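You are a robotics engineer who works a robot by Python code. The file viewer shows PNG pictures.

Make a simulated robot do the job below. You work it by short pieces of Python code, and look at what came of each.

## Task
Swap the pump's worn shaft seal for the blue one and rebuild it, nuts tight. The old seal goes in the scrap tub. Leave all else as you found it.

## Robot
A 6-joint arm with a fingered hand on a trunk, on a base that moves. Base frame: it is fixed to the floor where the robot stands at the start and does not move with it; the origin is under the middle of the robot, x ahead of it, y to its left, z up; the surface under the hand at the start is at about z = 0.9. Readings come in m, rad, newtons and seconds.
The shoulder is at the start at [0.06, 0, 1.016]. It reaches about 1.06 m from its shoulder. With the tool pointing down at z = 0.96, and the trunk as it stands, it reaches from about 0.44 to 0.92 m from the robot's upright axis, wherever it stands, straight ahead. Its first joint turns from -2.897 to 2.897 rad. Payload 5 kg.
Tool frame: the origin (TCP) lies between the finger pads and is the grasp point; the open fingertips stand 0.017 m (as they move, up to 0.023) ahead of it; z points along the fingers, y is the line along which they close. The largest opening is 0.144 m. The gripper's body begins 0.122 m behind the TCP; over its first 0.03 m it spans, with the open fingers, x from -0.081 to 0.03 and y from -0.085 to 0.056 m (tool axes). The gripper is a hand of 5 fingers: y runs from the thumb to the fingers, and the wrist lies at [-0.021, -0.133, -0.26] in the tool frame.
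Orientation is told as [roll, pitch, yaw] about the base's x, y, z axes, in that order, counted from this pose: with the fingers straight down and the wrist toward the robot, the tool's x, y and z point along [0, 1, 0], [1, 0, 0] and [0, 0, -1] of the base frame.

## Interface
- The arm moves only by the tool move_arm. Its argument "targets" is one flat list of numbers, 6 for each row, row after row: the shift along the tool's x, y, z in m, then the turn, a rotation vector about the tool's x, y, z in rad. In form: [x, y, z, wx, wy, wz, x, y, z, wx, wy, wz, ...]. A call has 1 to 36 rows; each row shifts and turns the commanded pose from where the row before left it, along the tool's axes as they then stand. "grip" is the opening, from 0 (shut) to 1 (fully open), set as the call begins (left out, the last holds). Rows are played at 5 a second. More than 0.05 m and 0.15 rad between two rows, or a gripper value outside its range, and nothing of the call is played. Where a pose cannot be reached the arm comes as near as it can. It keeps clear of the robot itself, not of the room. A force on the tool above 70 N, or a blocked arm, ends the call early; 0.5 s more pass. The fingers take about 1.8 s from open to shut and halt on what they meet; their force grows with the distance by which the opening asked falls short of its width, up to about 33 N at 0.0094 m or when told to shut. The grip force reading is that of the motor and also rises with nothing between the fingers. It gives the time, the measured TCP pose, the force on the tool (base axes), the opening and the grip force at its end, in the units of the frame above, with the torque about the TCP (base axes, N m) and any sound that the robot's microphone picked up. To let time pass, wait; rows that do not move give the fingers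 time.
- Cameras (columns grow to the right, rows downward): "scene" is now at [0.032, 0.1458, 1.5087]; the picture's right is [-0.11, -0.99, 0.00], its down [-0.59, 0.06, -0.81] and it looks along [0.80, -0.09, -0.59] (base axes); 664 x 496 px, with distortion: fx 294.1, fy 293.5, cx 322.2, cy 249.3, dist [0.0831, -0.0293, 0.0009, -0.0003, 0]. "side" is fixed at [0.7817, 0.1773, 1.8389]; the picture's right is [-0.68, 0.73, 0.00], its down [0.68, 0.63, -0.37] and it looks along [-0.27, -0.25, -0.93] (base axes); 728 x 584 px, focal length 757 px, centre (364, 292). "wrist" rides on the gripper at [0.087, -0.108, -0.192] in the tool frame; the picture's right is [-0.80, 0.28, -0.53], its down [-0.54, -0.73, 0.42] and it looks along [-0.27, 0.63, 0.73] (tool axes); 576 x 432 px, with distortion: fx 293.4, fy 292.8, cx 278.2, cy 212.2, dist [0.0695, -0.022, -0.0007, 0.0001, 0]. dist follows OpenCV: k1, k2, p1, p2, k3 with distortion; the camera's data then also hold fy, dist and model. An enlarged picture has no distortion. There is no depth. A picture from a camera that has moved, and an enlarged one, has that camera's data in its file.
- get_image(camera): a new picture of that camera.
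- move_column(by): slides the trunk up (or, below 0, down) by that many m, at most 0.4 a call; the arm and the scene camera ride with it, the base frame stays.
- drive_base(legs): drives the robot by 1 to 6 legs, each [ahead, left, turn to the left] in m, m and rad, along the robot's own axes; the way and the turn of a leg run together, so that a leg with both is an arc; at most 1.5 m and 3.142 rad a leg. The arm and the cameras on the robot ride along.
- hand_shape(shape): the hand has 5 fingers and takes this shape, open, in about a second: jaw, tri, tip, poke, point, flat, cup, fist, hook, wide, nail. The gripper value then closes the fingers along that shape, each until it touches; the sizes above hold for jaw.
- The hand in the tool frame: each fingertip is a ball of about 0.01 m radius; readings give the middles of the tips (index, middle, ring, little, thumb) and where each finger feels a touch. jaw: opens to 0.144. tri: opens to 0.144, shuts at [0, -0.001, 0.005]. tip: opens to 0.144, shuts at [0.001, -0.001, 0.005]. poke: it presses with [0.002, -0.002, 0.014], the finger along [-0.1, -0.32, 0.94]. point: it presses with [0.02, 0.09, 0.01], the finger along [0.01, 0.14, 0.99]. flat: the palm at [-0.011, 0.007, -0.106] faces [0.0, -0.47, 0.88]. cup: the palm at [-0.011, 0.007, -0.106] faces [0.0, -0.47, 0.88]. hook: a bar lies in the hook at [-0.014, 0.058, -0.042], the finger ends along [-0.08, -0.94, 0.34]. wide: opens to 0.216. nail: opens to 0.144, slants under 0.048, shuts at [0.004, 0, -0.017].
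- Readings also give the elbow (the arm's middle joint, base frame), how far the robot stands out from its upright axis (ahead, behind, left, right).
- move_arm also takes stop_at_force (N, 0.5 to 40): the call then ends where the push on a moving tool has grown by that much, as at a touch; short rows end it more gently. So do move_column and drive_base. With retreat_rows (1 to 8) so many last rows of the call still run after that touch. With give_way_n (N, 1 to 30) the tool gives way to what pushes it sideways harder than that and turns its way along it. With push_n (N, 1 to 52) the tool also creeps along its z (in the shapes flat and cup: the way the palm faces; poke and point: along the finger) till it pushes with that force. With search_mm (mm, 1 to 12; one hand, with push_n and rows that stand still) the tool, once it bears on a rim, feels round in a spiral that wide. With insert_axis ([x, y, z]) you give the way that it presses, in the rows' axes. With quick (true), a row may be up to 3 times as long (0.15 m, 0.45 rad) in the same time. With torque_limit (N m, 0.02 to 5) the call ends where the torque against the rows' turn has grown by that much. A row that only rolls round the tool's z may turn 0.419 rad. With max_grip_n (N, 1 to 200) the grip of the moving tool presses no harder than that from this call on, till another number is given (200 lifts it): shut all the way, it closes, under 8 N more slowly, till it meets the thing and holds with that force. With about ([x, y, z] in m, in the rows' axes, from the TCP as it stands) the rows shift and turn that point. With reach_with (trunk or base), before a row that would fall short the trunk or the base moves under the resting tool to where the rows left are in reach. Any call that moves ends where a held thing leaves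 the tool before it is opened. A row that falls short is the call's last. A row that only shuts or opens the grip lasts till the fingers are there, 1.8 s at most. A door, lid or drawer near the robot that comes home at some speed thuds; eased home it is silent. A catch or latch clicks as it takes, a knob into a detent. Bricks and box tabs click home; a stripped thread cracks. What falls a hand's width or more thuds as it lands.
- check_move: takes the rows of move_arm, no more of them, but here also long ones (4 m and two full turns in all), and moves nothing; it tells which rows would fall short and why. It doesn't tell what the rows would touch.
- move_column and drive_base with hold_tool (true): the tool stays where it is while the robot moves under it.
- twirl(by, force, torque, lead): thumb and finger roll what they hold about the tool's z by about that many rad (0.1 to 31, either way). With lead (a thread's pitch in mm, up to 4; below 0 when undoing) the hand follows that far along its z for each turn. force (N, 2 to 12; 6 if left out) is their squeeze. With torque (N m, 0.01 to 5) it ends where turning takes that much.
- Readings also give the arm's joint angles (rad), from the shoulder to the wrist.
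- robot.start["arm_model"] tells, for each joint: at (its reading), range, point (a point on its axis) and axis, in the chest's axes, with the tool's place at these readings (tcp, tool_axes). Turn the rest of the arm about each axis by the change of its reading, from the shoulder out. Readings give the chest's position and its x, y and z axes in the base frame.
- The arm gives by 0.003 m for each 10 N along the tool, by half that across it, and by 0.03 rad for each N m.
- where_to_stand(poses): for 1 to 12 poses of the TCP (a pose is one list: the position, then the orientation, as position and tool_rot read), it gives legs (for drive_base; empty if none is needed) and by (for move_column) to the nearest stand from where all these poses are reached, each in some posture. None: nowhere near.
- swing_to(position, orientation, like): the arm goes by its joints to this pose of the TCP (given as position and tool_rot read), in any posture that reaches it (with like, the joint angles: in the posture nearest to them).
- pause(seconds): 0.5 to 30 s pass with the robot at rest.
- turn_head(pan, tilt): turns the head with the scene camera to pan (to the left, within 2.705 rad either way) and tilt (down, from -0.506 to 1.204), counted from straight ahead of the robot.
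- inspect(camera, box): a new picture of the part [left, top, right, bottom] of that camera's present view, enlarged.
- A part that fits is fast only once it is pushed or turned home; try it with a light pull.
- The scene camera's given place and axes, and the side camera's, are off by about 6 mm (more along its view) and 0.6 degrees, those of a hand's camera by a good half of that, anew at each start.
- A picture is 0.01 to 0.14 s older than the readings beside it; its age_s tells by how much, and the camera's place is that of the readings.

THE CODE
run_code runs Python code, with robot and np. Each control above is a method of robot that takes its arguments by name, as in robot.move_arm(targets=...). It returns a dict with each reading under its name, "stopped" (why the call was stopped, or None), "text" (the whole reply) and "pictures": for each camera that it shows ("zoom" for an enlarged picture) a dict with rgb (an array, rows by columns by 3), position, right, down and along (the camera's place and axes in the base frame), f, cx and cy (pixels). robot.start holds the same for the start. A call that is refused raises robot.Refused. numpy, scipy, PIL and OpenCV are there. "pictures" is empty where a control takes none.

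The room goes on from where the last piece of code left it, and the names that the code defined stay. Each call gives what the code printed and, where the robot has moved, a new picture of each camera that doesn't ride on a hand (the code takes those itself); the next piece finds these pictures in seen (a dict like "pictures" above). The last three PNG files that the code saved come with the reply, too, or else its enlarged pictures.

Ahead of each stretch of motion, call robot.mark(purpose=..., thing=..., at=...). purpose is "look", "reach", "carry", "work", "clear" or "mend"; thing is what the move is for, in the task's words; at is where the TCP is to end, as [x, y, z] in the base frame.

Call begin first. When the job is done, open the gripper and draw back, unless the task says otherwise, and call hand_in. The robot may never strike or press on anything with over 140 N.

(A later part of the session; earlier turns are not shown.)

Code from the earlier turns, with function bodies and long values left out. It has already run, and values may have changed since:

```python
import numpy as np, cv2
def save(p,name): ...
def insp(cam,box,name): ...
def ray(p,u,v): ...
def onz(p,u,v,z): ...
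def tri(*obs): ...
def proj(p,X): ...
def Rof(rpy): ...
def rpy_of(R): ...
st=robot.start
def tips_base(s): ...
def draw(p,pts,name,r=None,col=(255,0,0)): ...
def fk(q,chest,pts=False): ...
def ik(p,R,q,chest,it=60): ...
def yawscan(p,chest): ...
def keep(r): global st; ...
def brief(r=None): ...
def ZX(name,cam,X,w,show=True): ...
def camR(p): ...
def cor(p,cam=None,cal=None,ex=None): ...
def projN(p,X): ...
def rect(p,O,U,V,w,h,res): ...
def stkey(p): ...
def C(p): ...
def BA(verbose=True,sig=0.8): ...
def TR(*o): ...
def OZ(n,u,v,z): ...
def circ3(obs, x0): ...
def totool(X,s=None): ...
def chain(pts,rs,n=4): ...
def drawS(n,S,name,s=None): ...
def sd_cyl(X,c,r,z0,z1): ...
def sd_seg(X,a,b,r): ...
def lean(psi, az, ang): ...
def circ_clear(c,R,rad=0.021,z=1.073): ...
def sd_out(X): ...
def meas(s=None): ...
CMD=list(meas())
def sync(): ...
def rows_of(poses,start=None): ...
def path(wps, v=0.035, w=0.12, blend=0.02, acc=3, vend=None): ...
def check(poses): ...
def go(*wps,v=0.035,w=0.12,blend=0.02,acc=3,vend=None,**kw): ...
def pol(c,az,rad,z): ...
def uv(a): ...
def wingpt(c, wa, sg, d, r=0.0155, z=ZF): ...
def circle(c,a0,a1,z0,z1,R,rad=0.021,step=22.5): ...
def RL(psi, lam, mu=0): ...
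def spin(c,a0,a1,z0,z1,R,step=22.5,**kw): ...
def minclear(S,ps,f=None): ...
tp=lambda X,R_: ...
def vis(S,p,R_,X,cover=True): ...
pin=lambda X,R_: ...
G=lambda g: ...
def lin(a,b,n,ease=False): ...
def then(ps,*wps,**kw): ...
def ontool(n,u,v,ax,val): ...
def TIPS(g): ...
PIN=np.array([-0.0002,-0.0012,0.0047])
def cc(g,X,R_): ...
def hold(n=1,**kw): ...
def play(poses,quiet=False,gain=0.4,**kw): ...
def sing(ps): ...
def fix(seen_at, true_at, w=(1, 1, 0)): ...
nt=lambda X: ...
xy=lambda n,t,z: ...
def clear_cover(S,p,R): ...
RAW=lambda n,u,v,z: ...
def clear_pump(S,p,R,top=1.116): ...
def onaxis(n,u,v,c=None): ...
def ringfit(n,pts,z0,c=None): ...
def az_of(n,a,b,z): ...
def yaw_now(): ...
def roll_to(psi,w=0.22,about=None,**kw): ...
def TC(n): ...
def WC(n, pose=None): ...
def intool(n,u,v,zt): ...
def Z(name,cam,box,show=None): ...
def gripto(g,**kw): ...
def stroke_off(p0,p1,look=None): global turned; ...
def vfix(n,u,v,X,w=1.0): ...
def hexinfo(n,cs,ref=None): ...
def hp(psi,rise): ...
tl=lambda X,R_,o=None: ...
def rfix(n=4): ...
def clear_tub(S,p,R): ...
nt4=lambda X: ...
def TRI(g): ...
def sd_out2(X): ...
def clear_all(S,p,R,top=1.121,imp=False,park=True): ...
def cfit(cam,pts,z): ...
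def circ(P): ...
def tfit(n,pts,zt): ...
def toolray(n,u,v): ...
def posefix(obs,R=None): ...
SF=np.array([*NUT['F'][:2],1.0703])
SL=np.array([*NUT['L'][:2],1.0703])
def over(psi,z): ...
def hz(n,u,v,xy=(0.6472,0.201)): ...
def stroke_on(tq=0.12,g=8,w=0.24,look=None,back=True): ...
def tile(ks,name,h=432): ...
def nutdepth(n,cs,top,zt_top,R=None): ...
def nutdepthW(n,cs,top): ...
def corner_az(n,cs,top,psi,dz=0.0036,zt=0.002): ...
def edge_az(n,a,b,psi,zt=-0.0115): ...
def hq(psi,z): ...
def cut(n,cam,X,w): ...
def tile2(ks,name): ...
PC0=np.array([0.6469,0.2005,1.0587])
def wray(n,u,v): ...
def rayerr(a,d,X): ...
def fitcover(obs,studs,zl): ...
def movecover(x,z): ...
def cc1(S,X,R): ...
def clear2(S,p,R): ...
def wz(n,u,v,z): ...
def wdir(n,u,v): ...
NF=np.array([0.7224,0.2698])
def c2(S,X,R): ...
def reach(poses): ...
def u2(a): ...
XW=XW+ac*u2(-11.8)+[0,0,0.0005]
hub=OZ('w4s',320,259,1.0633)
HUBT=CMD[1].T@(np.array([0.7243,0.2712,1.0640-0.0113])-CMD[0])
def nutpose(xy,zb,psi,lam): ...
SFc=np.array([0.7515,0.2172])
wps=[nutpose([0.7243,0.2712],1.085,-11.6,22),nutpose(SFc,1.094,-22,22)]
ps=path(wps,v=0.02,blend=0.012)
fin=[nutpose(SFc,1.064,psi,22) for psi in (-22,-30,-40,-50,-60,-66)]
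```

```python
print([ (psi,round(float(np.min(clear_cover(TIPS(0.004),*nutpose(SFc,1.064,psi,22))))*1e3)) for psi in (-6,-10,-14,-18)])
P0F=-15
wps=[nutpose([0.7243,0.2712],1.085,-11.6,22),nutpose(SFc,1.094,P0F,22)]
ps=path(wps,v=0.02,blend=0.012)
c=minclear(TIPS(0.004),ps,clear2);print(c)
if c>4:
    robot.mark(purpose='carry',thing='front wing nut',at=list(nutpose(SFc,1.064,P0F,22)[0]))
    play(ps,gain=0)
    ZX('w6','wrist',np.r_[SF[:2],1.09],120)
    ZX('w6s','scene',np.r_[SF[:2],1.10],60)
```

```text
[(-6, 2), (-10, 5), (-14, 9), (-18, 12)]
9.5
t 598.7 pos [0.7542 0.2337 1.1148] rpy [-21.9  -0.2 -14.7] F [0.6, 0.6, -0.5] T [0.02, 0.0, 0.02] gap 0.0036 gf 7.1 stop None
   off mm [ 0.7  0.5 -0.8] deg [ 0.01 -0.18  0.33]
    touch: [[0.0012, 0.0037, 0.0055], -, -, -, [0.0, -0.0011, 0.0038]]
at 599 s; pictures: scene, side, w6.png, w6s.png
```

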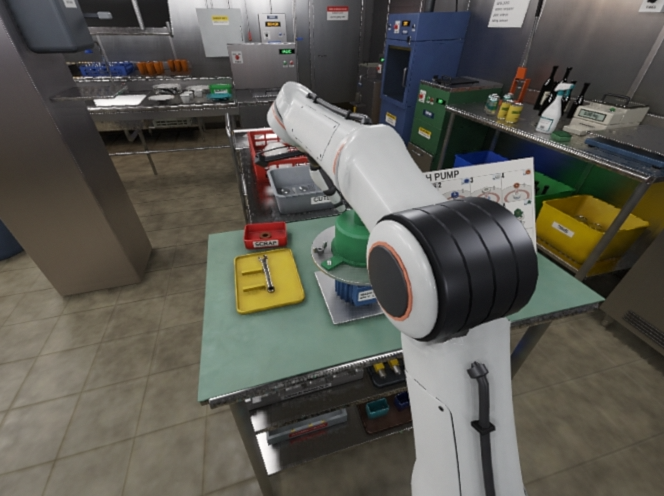

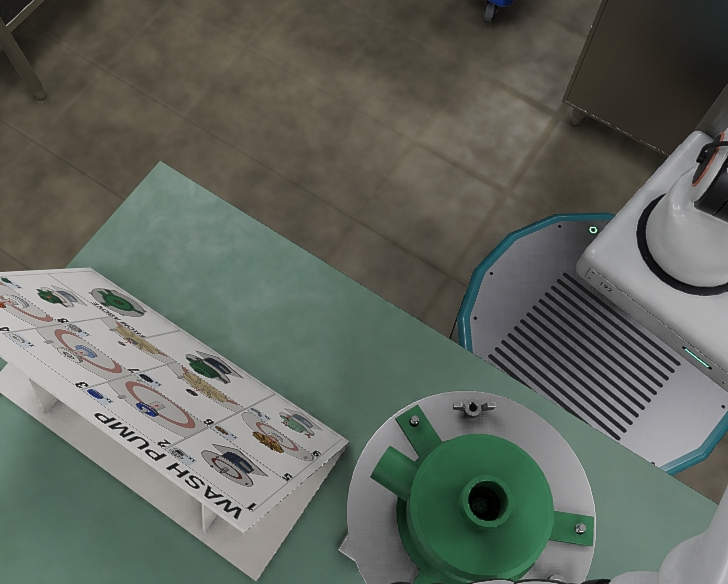

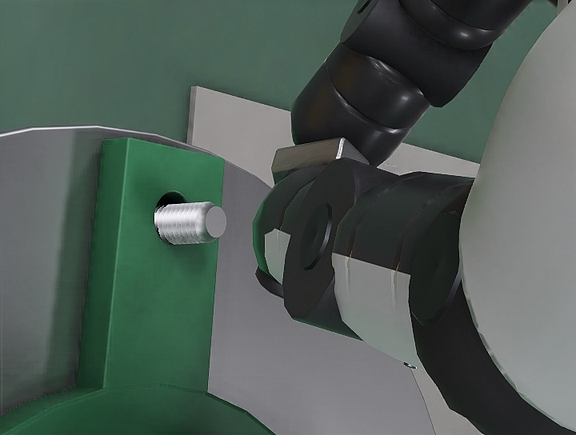

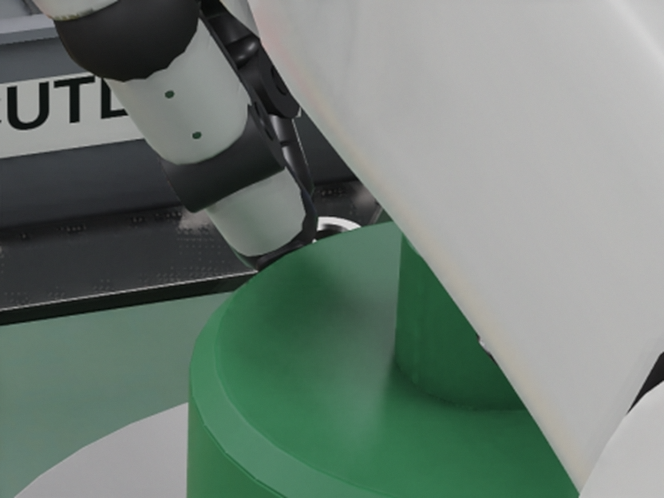

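```python
ZX('w7','wrist',CMD[0]+CMD[1]@PIN,60)
ZX('w7s','scene',np.r_[SF[:2],1.105],30)
print('stud',wz('w6',216,222,1.0703),wdir('w6',216,222))
print('hub scene',[OZ('w6s',330,234,z) for z in (1.1035,1.1045,1.1055)])
print('old',[np.round(intool('w5',u,v,z),4) for u,v,z in [(303,115,-0.0045),(173,137,0.0078),(356,166,-0.0015)]])
```

```text
stud [0.7518 0.2154 1.0703] [ 0.3271 -1.0125]
hub scene [array([0.7505, 0.2187, 1.1035]), array([0.7488, 0.2191, 1.1045]), array([0.7471, 0.2194, 1.1055])]
old [array([ 0.0042,  0.0034, -0.0045]), array([0.0098, 0.002 , 0.0078]), array([-0.0034,  0.0036, -0.0015])]
at 599 s; pictures: w7.png, w7s.png
```

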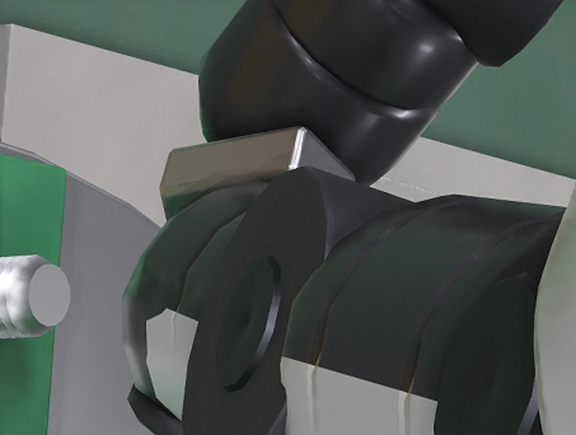

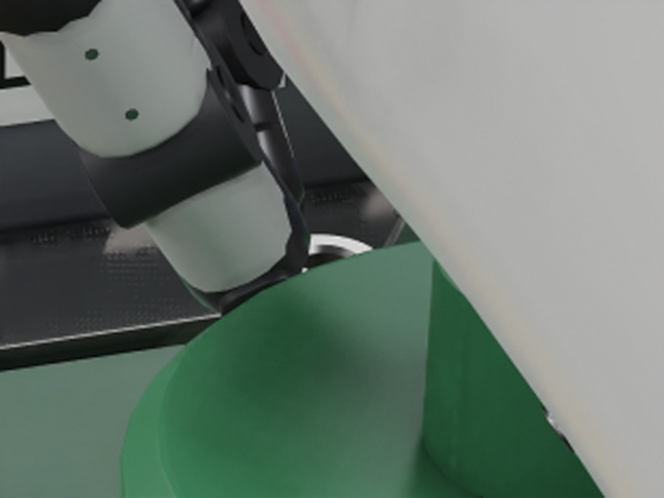

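```python
print('new',[np.round(intool('w7',u,v,z),4) for u,v,z in [(303,127,-0.0045),(170,152,0.0078),(355,177,-0.0015)]])
SFc=np.array([0.7514,0.2168])
play([nutpose(SFc,z,P0F,22) for z in (1.088,1.081,1.0755,1.0725,1.0703,1.0683)],gain=0,stop_at_force=2)
ZX('w8','wrist',CMD[0]+CMD[1]@PIN,60)
print(CMD[0]+CMD[1]@HUBT)
```

```text
new [array([ 0.0041,  0.0032, -0.0045]), array([0.0099, 0.0013, 0.0078]), array([-0.0034,  0.0034, -0.0015])]
t 600.3 pos [0.7547 0.2345 1.0896] rpy [-22.1  -0.2 -14.7] F [-0.4, -0.7, 0.0] T [-0.03, 0.01, -0.01] gap 0.0036 gf 7.0 stop None
   off mm [ 1.3  1.7 -0.3] deg [-0.1  -0.15  0.33]
    touch: [[0.0013, 0.0042, 0.0049], -, -, -, [0.0003, -0.0004, 0.0043]]
[0.7514 0.2168 1.0683]
at 600 s; pictures: scene, side, w8.png
```

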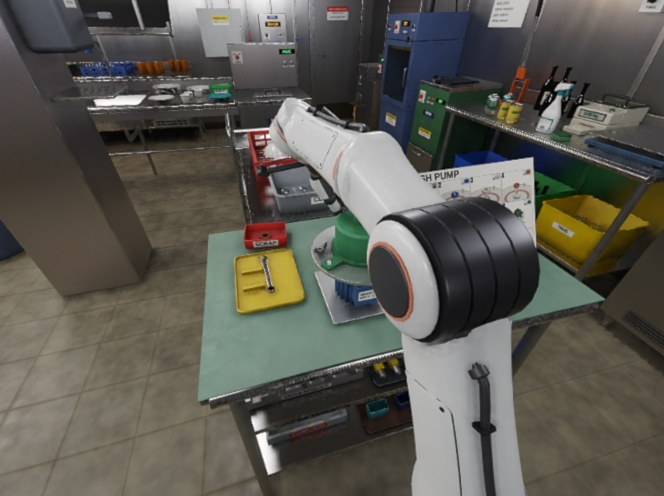

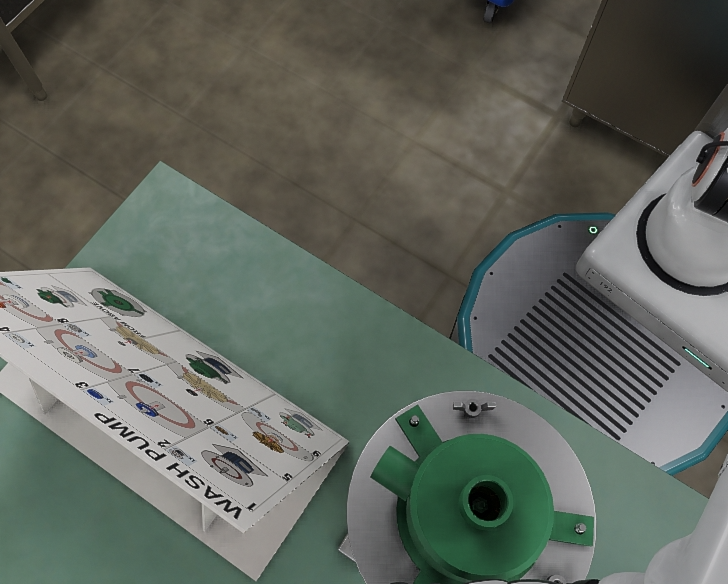

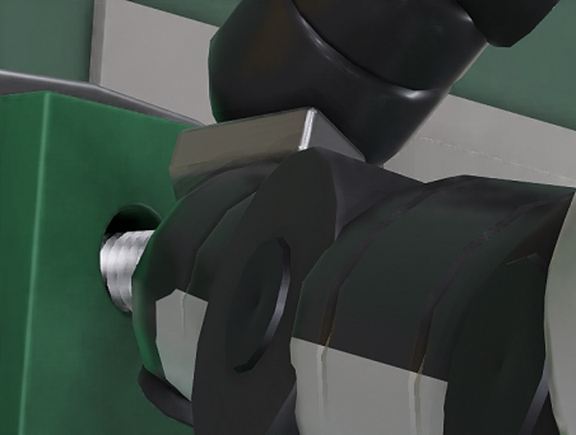

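```python
robot.mark(purpose='work',thing='front wing nut',at=list(nutpose(SFc,1.0645,-58,22)[0]))
play([nutpose(SFc,z,P0F,22) for z in (1.0665,1.0650)],gain=0,stop_at_force=2.5)
zb=(CMD[0]+CMD[1]@HUBT)[2];print(zb)
ZX('w9','wrist',CMD[0]+CMD[1]@PIN,60)
play([nutpose(SFc,zb-0.0004*min(1,i/3),psi,22) for i,psi in enumerate((-18,-24,-31,-38,-45,-52,-57))],gain=0)
ZX('w10','wrist',CMD[0]+CMD[1]@PIN,60)
```

```text
t 601.5 pos [0.7531 0.2337 1.0859] rpy [-22.1  -0.2 -14.7] F [-0.1, 0.6, -1.7] T [-0.02, -0.02, -0.02] gap 0.0034 gf 6.8 stop stopped in row 2: the force on the tool changed by as much as was asked; the commanded pose now lies on the row's line, as far along as the tool got
   off mm [-0.3  0.9 -0.7] deg [-0.1  -0.15  0.33]
    touch: [[0.0007, 0.0035, 0.0056], -, -, -, [0.0012, -0.002, 0.0044]]
1.065
t 603.4 pos [0.7647 0.2286 1.0856] rpy [-21.8  -0.2 -56.6] F [-1.1, 0.4, -1.0] T [0.03, -0.01, 0.0] gap 0.0035 gf 7.3 stop None
   off mm [ 1.1  1.2 -0.6] deg [-0.02 -0.28  0.39]
    touch: [[0.001, 0.0031, 0.0058], -, -, -, [0.0011, -0.002, 0.0039]]
at 603 s; pictures: scene, side, w9.png, w10.png
```

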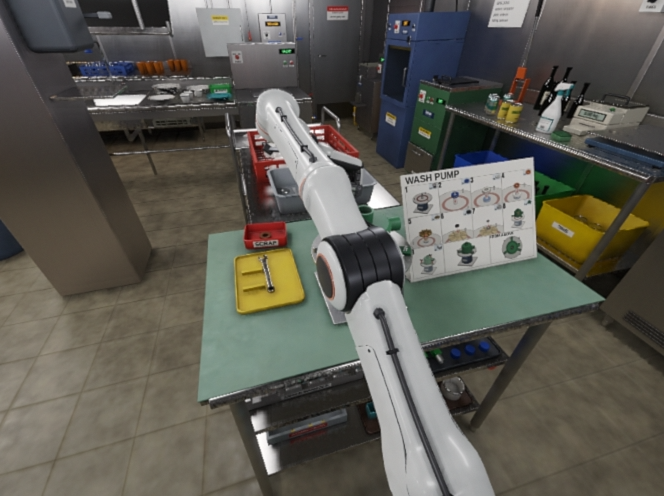

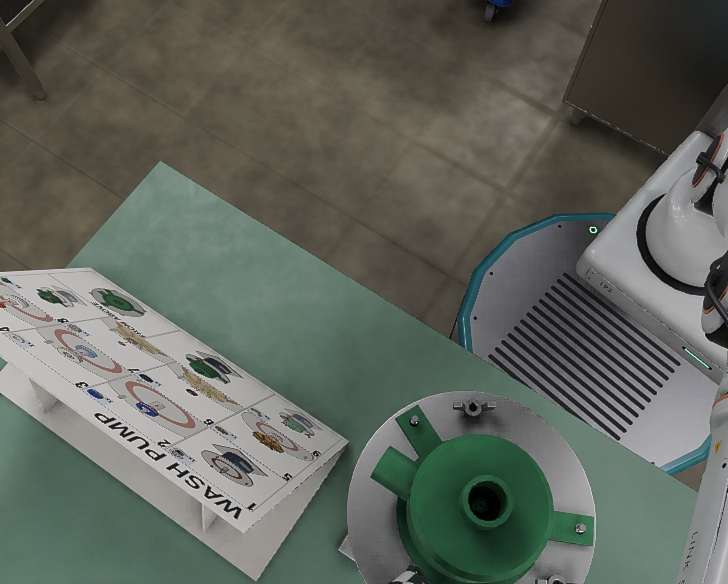

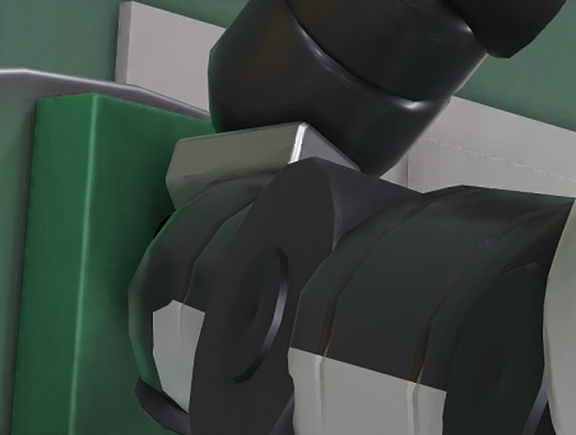

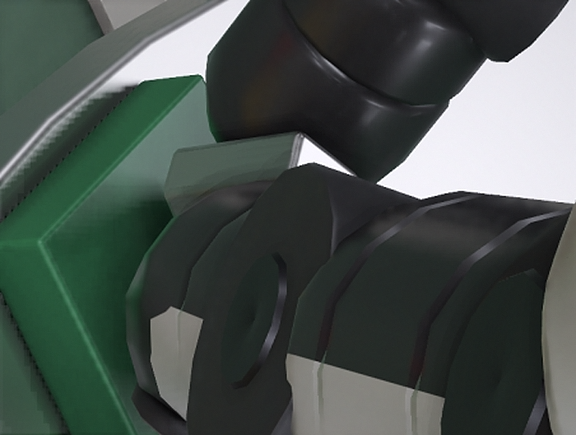

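```python
hL=OZ('k6s',121,297,1.0633);a=OZ('k6s',95,289,1.076);b=OZ('k6s',147,260,1.076);print(hL,a,b,np.degrees(np.arctan2(*(a-b)[1::-1])))
hR=OZ('k6s',514,372,1.0633);a2=OZ('k6s',496,369,1.076);b2=OZ('k6s',535,331,1.076);print(hR,a2,b2,np.degrees(np.arctan2(*(b2-a2)[1::-1])))
waL=np.degrees(np.arctan2(*(a-b)[1::-1]))
NLf=(hL[:2]+(a+b)[:2]/2)/2
RpL=RL(waL-90,23);XL=np.r_[NLf,1.0705]+0.0165*u2(waL)
X0=CMD[0]+CMD[1]@PIN
def arc(az,r,z,psi,lam): return pin(np.r_[PC0[:2],z]+r*u2(az),RL(psi,lam))
wps=[pin(X0+[0,0,0.028],CMD[1]),arc(40,0.122,1.118,-25,22),arc(70,0.122,1.116,5,23),pin(XL+[0,0,0.034],RpL)]
ps=path(wps,v=0.03,w=0.13,blend=0.015)
print(len(ps),minclear(TIPS(0.021),ps));check(ps)
```

```text
[0.6425 0.3036 1.0633] [0.6333 0.3166 1.076 ] [0.6539 0.2897 1.076 ] 127.38143394884457
[0.5669 0.1329 1.0633] [0.5552 0.1465 1.076 ] [0.5793 0.1212 1.076 ] -46.318347416524205
16 17.4
check: every row is in reach
fingertips at the last pose, as now bent (base frame): [[0.641, 0.325, 1.102], [0.617, 0.335, 1.189], [0.626, 0.318, 1.207], [0.632, 0.308, 1.22], [0.625, 0.311, 1.104]]
at 603 s; pictures: scene, side
```

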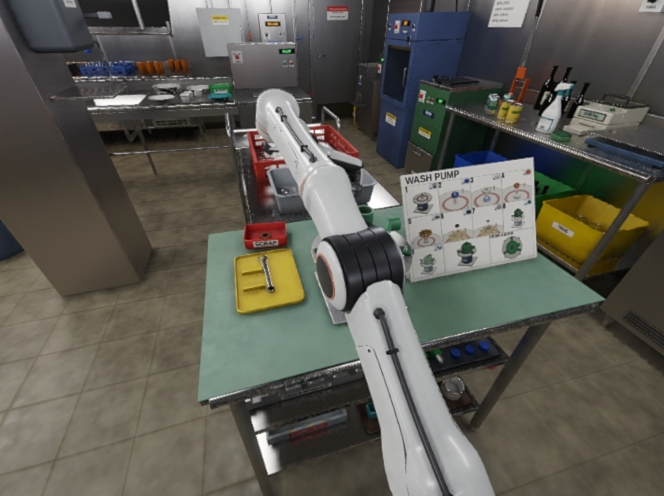

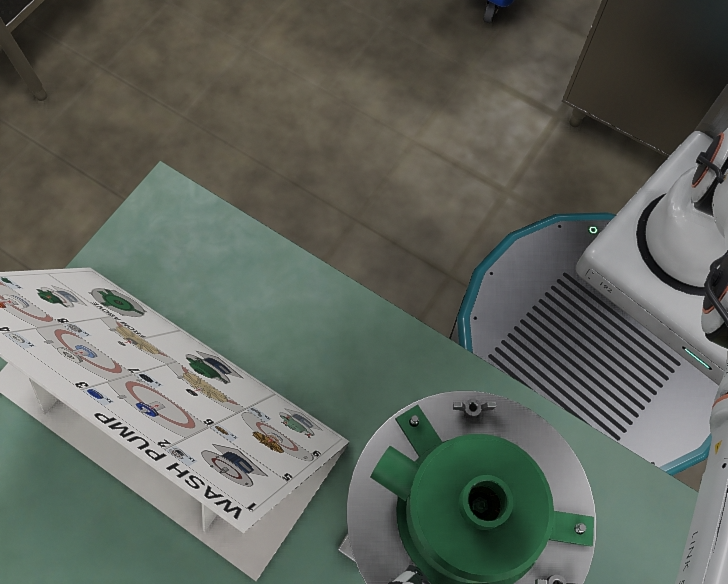

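```python
robot.mark(purpose='clear',thing='front wing nut',at=list(wps[0][0]))
gripto(0.020)
play(path([wps[0]],v=0.02),gain=0,quiet=True)
ZX('w11','wrist',np.r_[SF[:2],1.075],90)
robot.mark(purpose='reach',thing='left wing nut',at=list(pin(XL,RpL)[0]))
play(path(wps[1:],v=0.03,w=0.13,blend=0.015),gain=0)
ZX('w12','wrist',np.r_[NLf,1.068],100)
ZX('w12s','scene',np.r_[NLf,1.078],60)
```

```text
t 609.9 pos [0.6329 0.3192 1.1093] rpy [-23.4   0.   37.6] F [0.3, -0.2, 0.0] T [0.02, 0.01, 0.01] gap 0.018 gf 0.1 stop None
   off mm [0.2 0.4 0.6] deg [-0.3  -0.23  0.2 ]
at 610 s; pictures: scene, side, w11.png, w12.png, w12s.png
```

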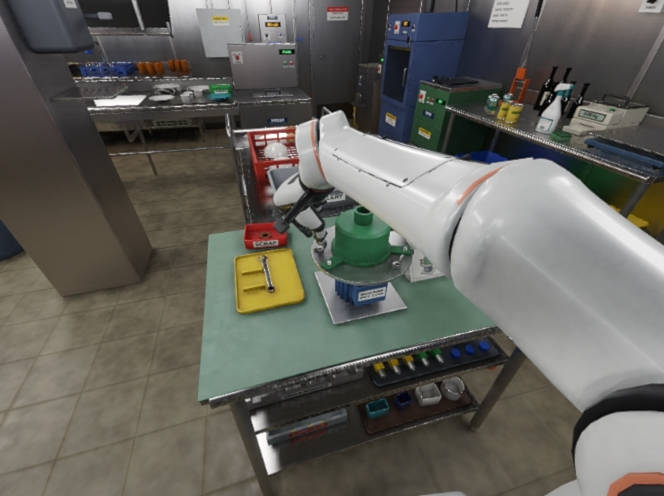

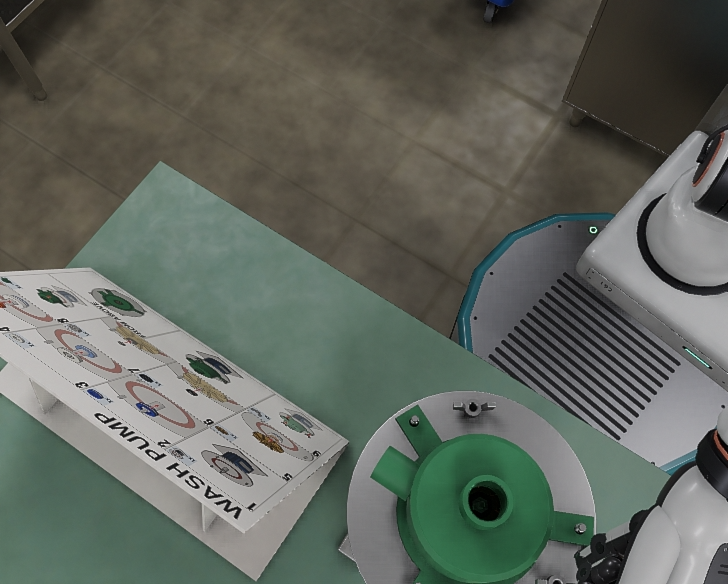

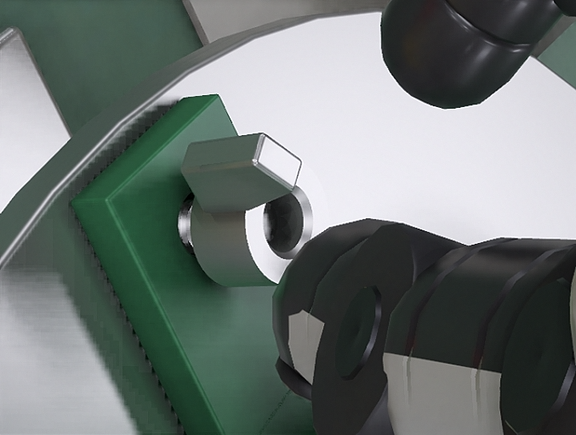

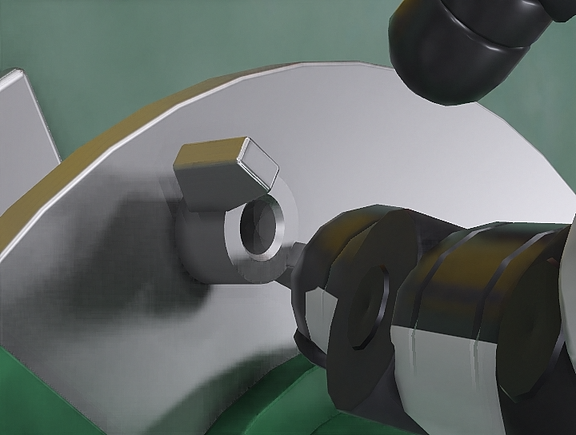

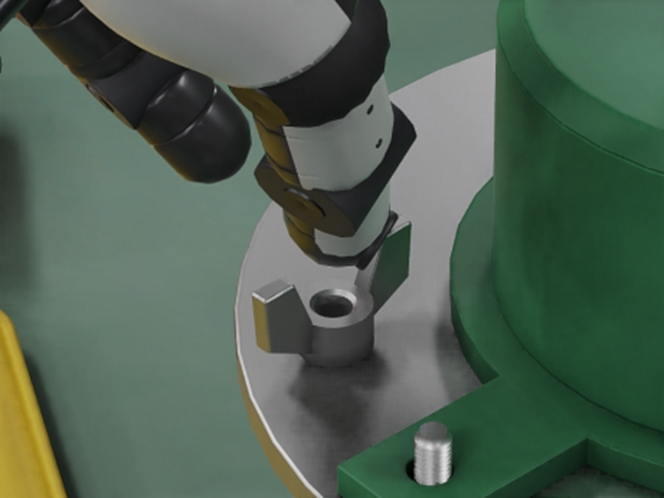

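```python
print('F wing',wz('w11',277,162,1.0875),'hub',wz('w11',288,222,1.075))
a=wz('w11',277,162,1.0875)-wz('w11',288,222,1.075);waF=np.degrees(np.arctan2(a[1],a[0]));print('waF',waF,np.linalg.norm(a[:2]))
ht=OZ('w12s',333,302,1.0633);print('true hub',ht,'stud',OZ('w12s',434,429,1.0703))
hw=wz('w12',262,227,1.0633);ww=wz('w12',259,165,1.076);print('wrist hub',hw,wdir('w12',262,227),'wing',ww)
d=ww-hw;waL=np.degrees(np.arctan2(d[1],d[0]));print(waL,np.linalg.norm(d[:2]))
dv=wdir('w12',262,227);t=np.dot(hw[:2]-ht[:2],dv)/np.dot(dv,dv);print('dz',t,'resid',hw[:2]-t*dv-ht[:2])
```

```text
F wing [0.7632 0.2264 1.0875] hub [0.7495 0.2155 1.075 ]
waF 38.55423343991348 0.017587928156198324
true hub [0.6431 0.3036 1.0633] stud [0.5878 0.2876 1.0703]
wrist hub [0.6422 0.3036 1.0633] [ 1.0048 -0.3904] wing [0.6321 0.3173 1.076 ]
126.28145056736754 0.017064415552436193
dz -0.000750073392970067 resid [-0.0001 -0.0003]
at 610 s; pictures: none, as the robot has not moved
```

```python
PIN2=np.array([0.0006,0.0008,0.0048])
waL=126.8;NLf=np.array([0.6430,0.3034]);RpL=RL(waL-90,23)
XL=np.r_[NLf,1.0688]+0.0156*u2(waL)
def pin2(X,R): return (np.array(X)-R@PIN2,R)
play(path([pin2(XL+[0,0,0.018],RpL),pin2(XL,RpL)],v=0.014),gain=0,stop_at_force=2.5)
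play([pin2(XL,RpL)]*2,gain=0,grip=0,max_grip_n=7,quiet=True)
if st['grasp_force']<5: hold(2)
brief();print(st['touch'])
ZX('w13','wrist',CMD[0]+CMD[1]@PIN,60)
ZX('w13s','scene',np.r_[NLf,1.068],50)
```

```text
t 611.8 pos [0.6324 0.3174 1.0732] rpy [-23.2   0.2  37.1] F [0.3, -0.8, 0.7] T [-0.04, 0.02, -0.02] gap 0.018 gf 0.1 stop None
   off mm [ 0.2  0.9 -0.3] deg [-0.27  0.01  0.27]
t 613.9 pos [0.6328 0.3183 1.073 ] rpy [-23.2   0.2  37.1] F [-0.1, 0.8, 0.8] T [-0.02, -0.02, -0.02] gap 0.0005 gf 6.8 stop None
[[0.0018, 0.0005, 0.0062], None, None, None, [0.001, -0.0038, 0.0038]]
at 614 s; pictures: scene, side, w13.png, w13s.png
```

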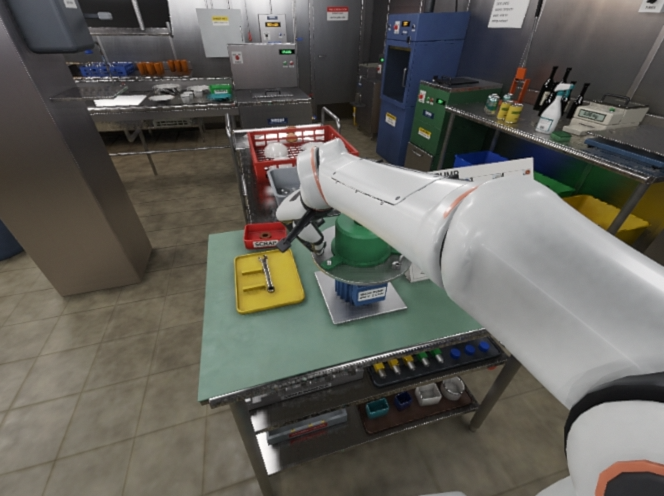

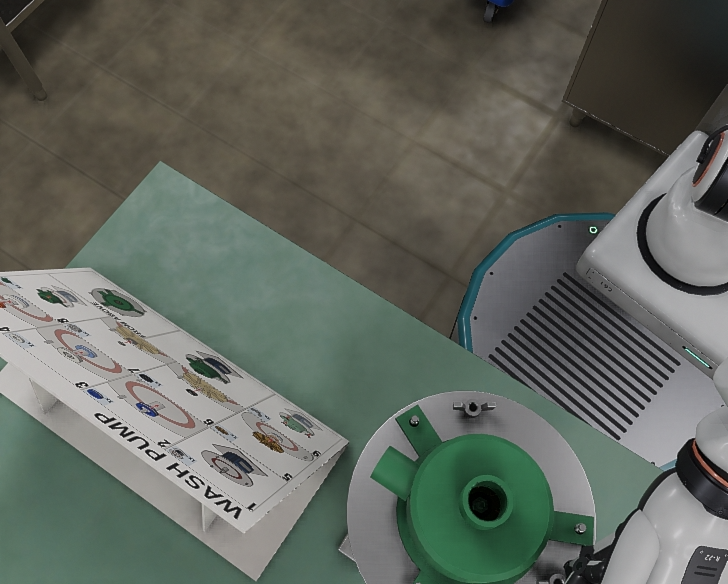

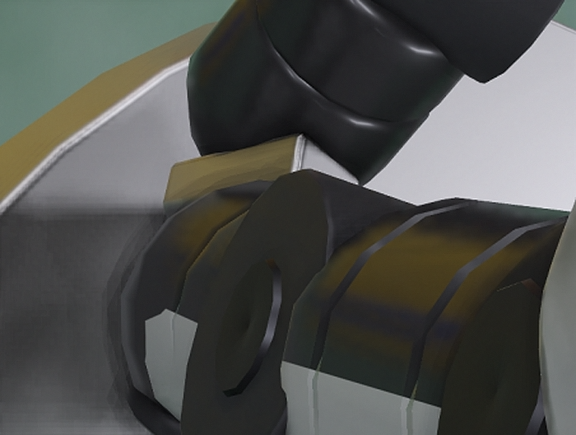

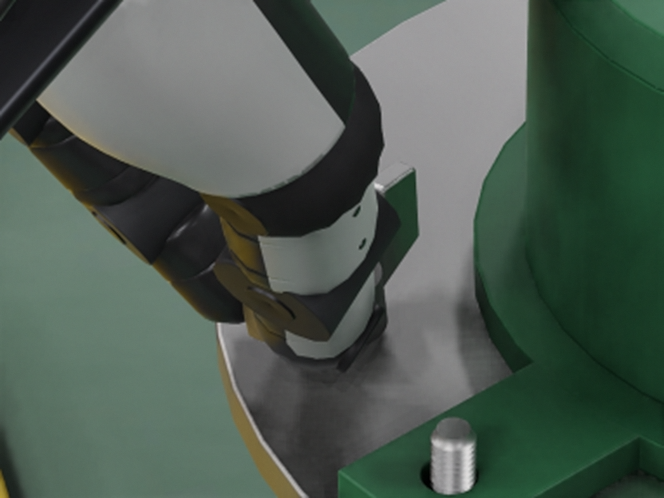

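```python
for z in (1.0745,1.0755,1.0765):
    A=wz('w13',303,135,z);B=wz('w13',295,172,z);Cc=wz('w13',357,181,z)
    az=np.degrees(np.arctan2(*(A-Cc)[1::-1]));m=(A+B)/2
    h=m-0.0215*u2(az)
    print(z,'az',round(az,1),'thick',round(np.linalg.norm(A-B)*1e3,1),'len',round(np.linalg.norm(A-Cc)*1e3,1),'hub',h,'edge in tool',CMD[1].T@(m-CMD[0]))
print('inner wing true',OZ('w13s',395,179,1.076),'before',OZ('w12s',398,229,1.076))
```

```text
1.0745 az 132.1 thick 3.3 len 8.4 hub [0.6444 0.3035 1.0745] edge in tool [ 0.003  -0.     -0.0024]
1.0755 az 132.1 thick 3.3 len 8.3 hub [0.6432 0.3039 1.0755] edge in tool [ 0.0036 -0.0008 -0.0037]
1.0765 az 132.1 thick 3.3 len 8.3 hub [0.6419 0.3043 1.0765] edge in tool [ 0.0042 -0.0015 -0.0051]
inner wing true [0.6537 0.2909 1.076 ] before [0.6515 0.2881 1.076 ]
at 614 s; pictures: none, as the robot has not moved
```

```python
HUBT=CMD[1].T@(np.array([0.6425,0.3041,1.052])-CMD[0]);print(HUBT)
SLc=SL[:2].copy()
print([(psi,round(float(np.min(clear_cover(TIPS(0.02),*nutpose(SLc,1.064,psi,23))))*1e3)) for psi in range(-10,111,10)])
P0L=85
wps=[nutpose([0.6425,0.3041],1.083,36.8,23),nutpose([0.613,0.301],1.09,60,23),nutpose(SLc,1.0775,P0L,23)]
ps=path(wps,v=0.022,w=0.13,blend=0.01)
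fin=[nutpose(SLc,1.064,psi,23) for psi in (85,70,55,40,25,10)]
print(len(ps),minclear(TIPS(0.004),ps,clear2));check(ps+fin);sing(ps+fin)
print(np.round([q[0]+q[1]@HUBT for q in ps],4))
```

```text
[-0.0064  0.0008  0.026 ]
[(-10, 12), (0, 12), (10, 12), (20, 12), (30, 12), (40, 12), (50, 12), (60, 12), (70, 12), (80, 12), (90, 12), (100, 8), (110, 0)]
10 10.0
check: every row is in reach
fingertips at the last pose, as now bent (base frame): [[0.592, 0.307, 1.078], [0.574, 0.324, 1.164], [0.575, 0.306, 1.183], [0.577, 0.294, 1.196], [0.571, 0.301, 1.081]]
min s,q2,q6 [ 0.07  -0.325  0.733]
[[0.6425 0.3041 1.0593]
 [0.6425 0.3041 1.0739]
 [0.6372 0.3034 1.0843]
 [0.628  0.3023 1.0865]
 [0.6187 0.3015 1.0887]
 [0.6099 0.2994 1.0885]
 [0.6023 0.2956 1.0848]
 [0.5943 0.2918 1.0812]
 [0.5889 0.2893 1.0787]
 [0.5862 0.2881 1.0775]]
at 614 s; pictures: scene, side
```

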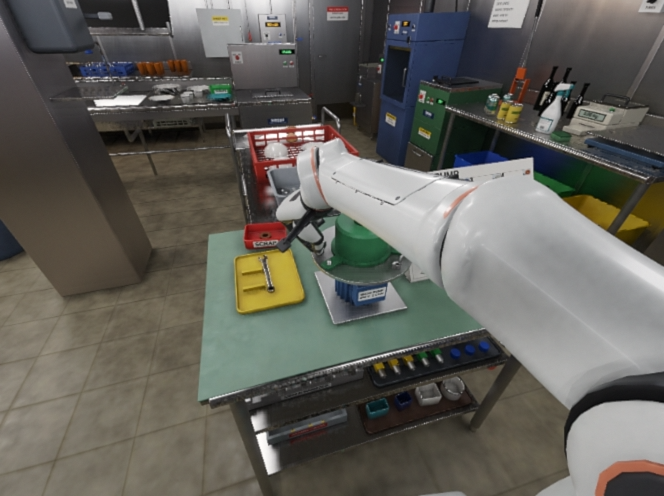

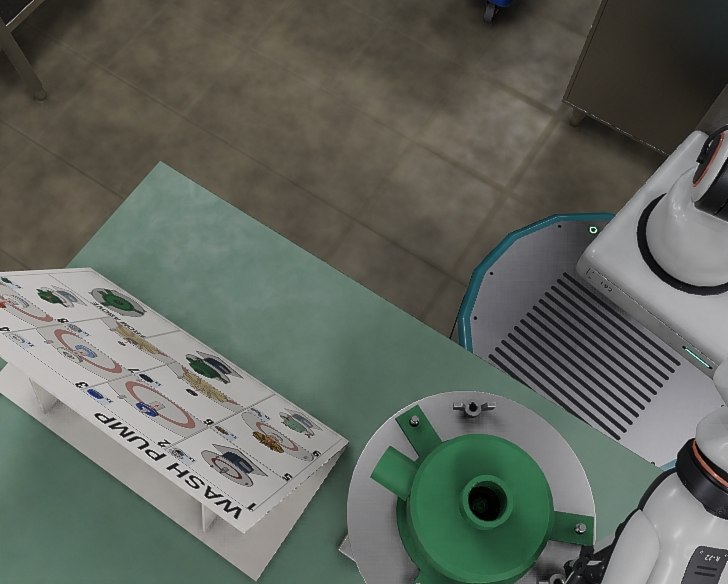

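```python
P0L=75
wps=[nutpose([0.6425,0.3041],1.083,36.8,23),nutpose([0.613,0.301],1.09,56,23),nutpose(SLc+[0.0005,0],1.0775,P0L,23)]
ps=path(wps,v=0.022,w=0.13,blend=0.01)
ZX('Lref','side',SL,100,show=False)
robot.mark(purpose='carry',thing='left wing nut',at=list(nutpose(SLc,1.064,P0L,23)[0]))
play(ps,gain=0)
ks=[cut('w14d','side',SL,100),'Lref',cut('w14s','scene',np.r_[SL[:2],1.08],45),cut('w14','wrist',np.r_[SL[:2],1.08],90)]
tile2(ks,'t1.png')
```

```text
t 616.4 pos [0.5709 0.2929 1.0981] rpy [-23.   -0.1  75.3] F [0.1, 1.3, -0.6] T [0.03, 0.06, 0.03] gap 0.0005 gf 7.1 stop None
   off mm [-0.   1.4 -0.9] deg [ 0.05 -0.05  0.34]
    touch: [[0.0022, 0.0019, 0.0061], -, -, -, [0.0013, -0.004, 0.0041]]
at 616 s; pictures: scene, side, t1.png
```

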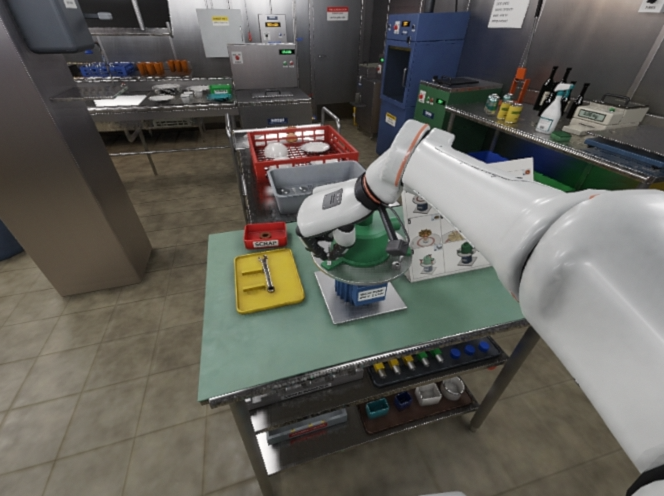

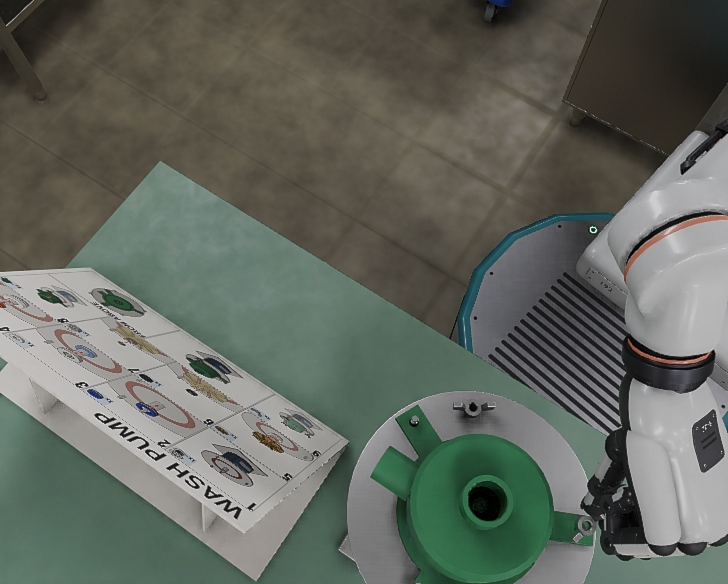

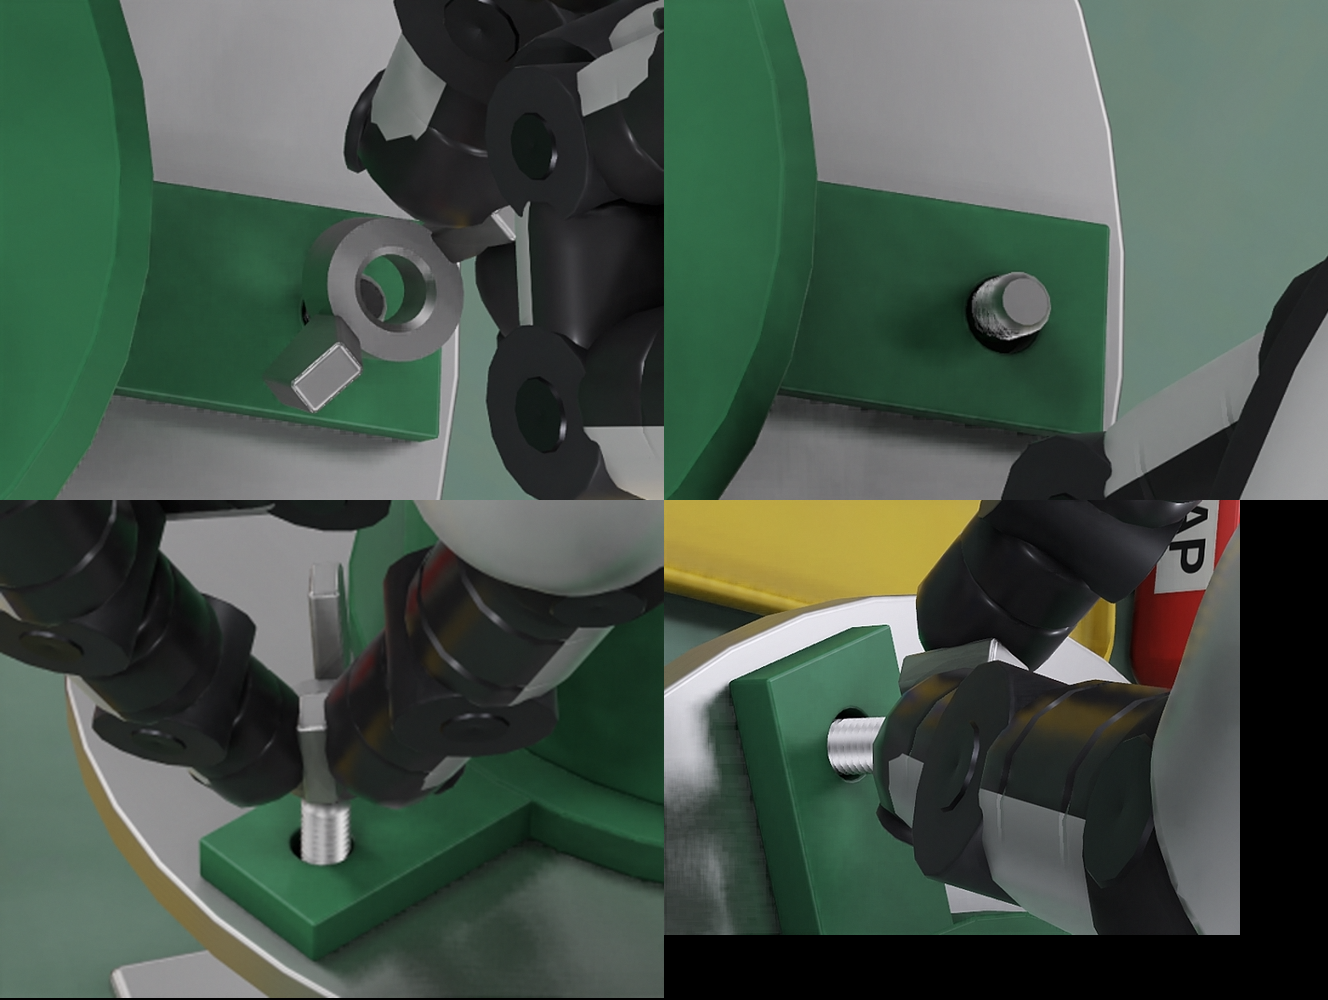

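```python
s=OZ('Lref',360,300,1.0703);print('stud',s)
for zt in (1.0865,1.0878,1.089):
    h=OZ('w14d',396,290,zt);w=OZ('w14d',326,377,zt+0.0127);print(zt,np.round((s-h)[:2]*1e3,2),'wing r',round(np.linalg.norm((w-h)[:2])*1e3,1),round(np.degrees(np.arctan2(*(w-h)[1::-1])),1))
# wing tops: side + scene triangulation
def tri2(obs):
    A=[];B=[]
    for n,u,v in obs:
        a,d=wray(n,u,v);M=np.eye(3)-np.outer(d,d);A.append(M);B.append(M@a)
    A=np.vstack(A);B=np.concatenate(B);p=np.linalg.lstsq(A,B,rcond=None)[0];return p,np.round(np.abs(A@p-B).max()*1e3,2)
print('inner',tri2([('w14d',326,377),('w14s',325,80)]),'outer',OZ('w14s',312,213,1.1005))
```

```text
stud [0.5872 0.2881 1.0703]
1.0865 [ 0.22 -0.26] wing r 18.1 -6.5
1.0878 [-0.11 -0.06] wing r 18.0 -6.5
1.089 [-0.41  0.12] wing r 18.0 -6.5
inner (array([0.6048, 0.2862, 1.0987]), np.float64(0.14)) outer [0.5693 0.2923 1.1005]
at 616 s; pictures: none, as the robot has not moved
```

```python
SLc=SL[:2]+[0.0009,-0.0002]
play([nutpose(SLc,z,P0L,23) for z in (1.0748,1.072,1.0695,1.067,1.0650)],gain=0,stop_at_force=2.5)
zb=(CMD[0]+CMD[1]@HUBT)[2];print(zb)
ks=[cut('w15d','side',SL,100),cut('w15s','scene',np.r_[SL[:2],1.075],45)]
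tile2(ks,'t1.png')
```

```text
t 617.6 pos [0.5701 0.2926 1.0869] rpy [-23.   -0.1  75.3] F [-0.5, 0.8, 2.1] T [0.02, 0.0, 0.05] gap 0.0 gf 7.2 stop None
   off mm [-1.2  1.3  0.4] deg [ 0.05 -0.05  0.34]
    touch: [[0.0018, 0.0011, 0.0057], -, -, -, [0.0019, -0.0043, 0.0038]]
1.065
at 618 s; pictures: scene, side, t1.png
```

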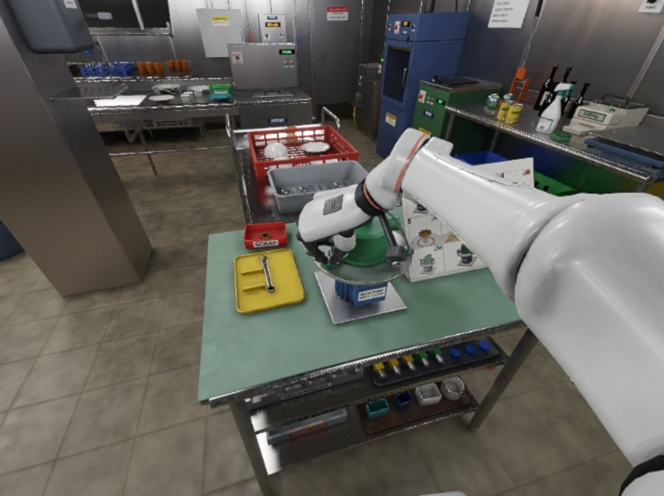

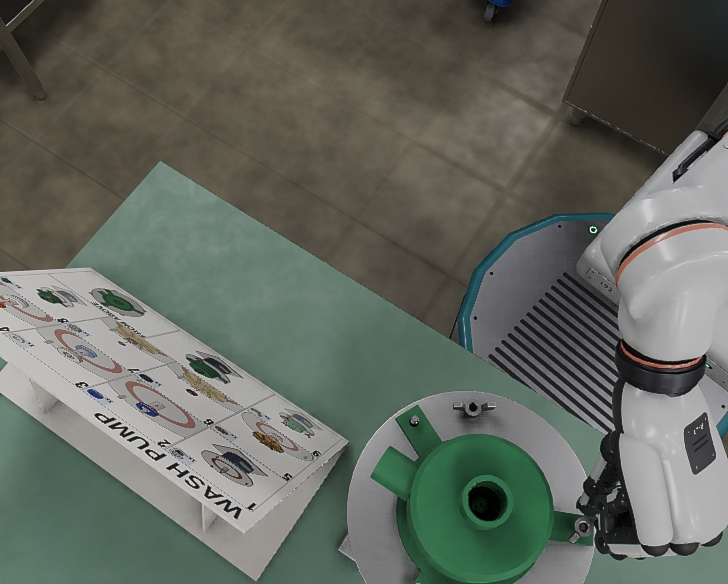

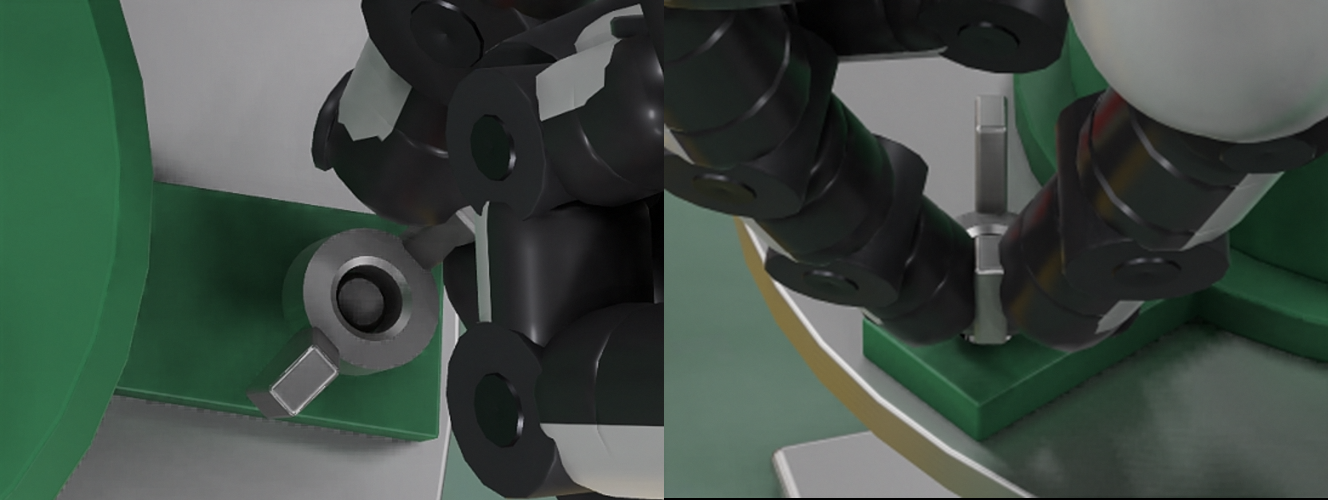

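```python
robot.mark(purpose='work',thing='left wing nut',at=list(nutpose(SLc,1.065,10,23)[0]))
play([nutpose(SLc,1.0651,psi,23) for psi in (72,66,58.5,51,43.5,36,28.5,21,14,10)],gain=0)
robot.mark(purpose='clear',thing='left wing nut',at=list(CMD[0]+[0,0,0.03]))
gripto(0.020)
NR=np.array([0.567,0.1335]);RpR=RL(-46.5,-24)
X0=CMD[0]+CMD[1]@PIN
for top in (1.16,1.18):
  for rr in (0.10,0.115):
    wps=[pin(X0+[0,0,0.03],CMD[1]),arc(145,rr+0.01,top-0.01,3,10),arc(180,rr,top,-15,-6),arc(212,rr+0.003,top-0.02,-38,-20),pin(np.r_[NR,1.102],RpR)]
    ps=path(wps,v=0.032,w=0.13,blend=0.015)
    print(top,rr,len(ps),minclear(TIPS(0.02),ps[:4]),minclear(TIPS(0.054),ps[3:]));check(ps)
```

```text
t 620.0 pos [0.5831 0.3043 1.0858] rpy [-23.2   0.   10. ] F [-1.3, -0.7, 0.8] T [-0.01, 0.01, 0.0] gap 0.0 gf 6.9 stop None
   off mm [-0.4  0.7 -0.8] deg [-0.2  -0.04  0.03]
    touch: [[0.0024, 0.001, 0.0058], -, -, -, [0.0022, -0.0048, 0.0037]]
1.16 0.1 13 18.3 11.0
check: every row is in reach
fingertips at the last pose, as now bent (base frame): [[0.583, 0.12, 1.101], [0.536, 0.108, 1.164], [0.514, 0.095, 1.164], [0.499, 0.082, 1.166], [0.553, 0.149, 1.101]]
1.16 0.115 14 17.9 17.2
check: every row is in reach
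fingertips at the last pose, as now bent (base frame): [[0.583, 0.12, 1.101], [0.536, 0.108, 1.164], [0.514, 0.095, 1.163], [0.499, 0.082, 1.166], [0.553, 0.15, 1.101]]
1.18 0.1 14 18.2 20.4
check: every row is in reach
fingertips at the last pose, as now bent (base frame): [[0.583, 0.12, 1.101], [0.536, 0.108, 1.164], [0.514, 0.095, 1.163], [0.499, 0.082, 1.166], [0.553, 0.149, 1.101]]
1.18 0.115 15 17.9 26.9
check: every row is in reach
fingertips at the last pose, as now bent (base frame): [[0.583, 0.12, 1.101], [0.536, 0.108, 1.164], [0.514, 0.095, 1.164], [0.499, 0.082, 1.166], [0.553, 0.149, 1.101]]
at 622 s; pictures: scene, side
```

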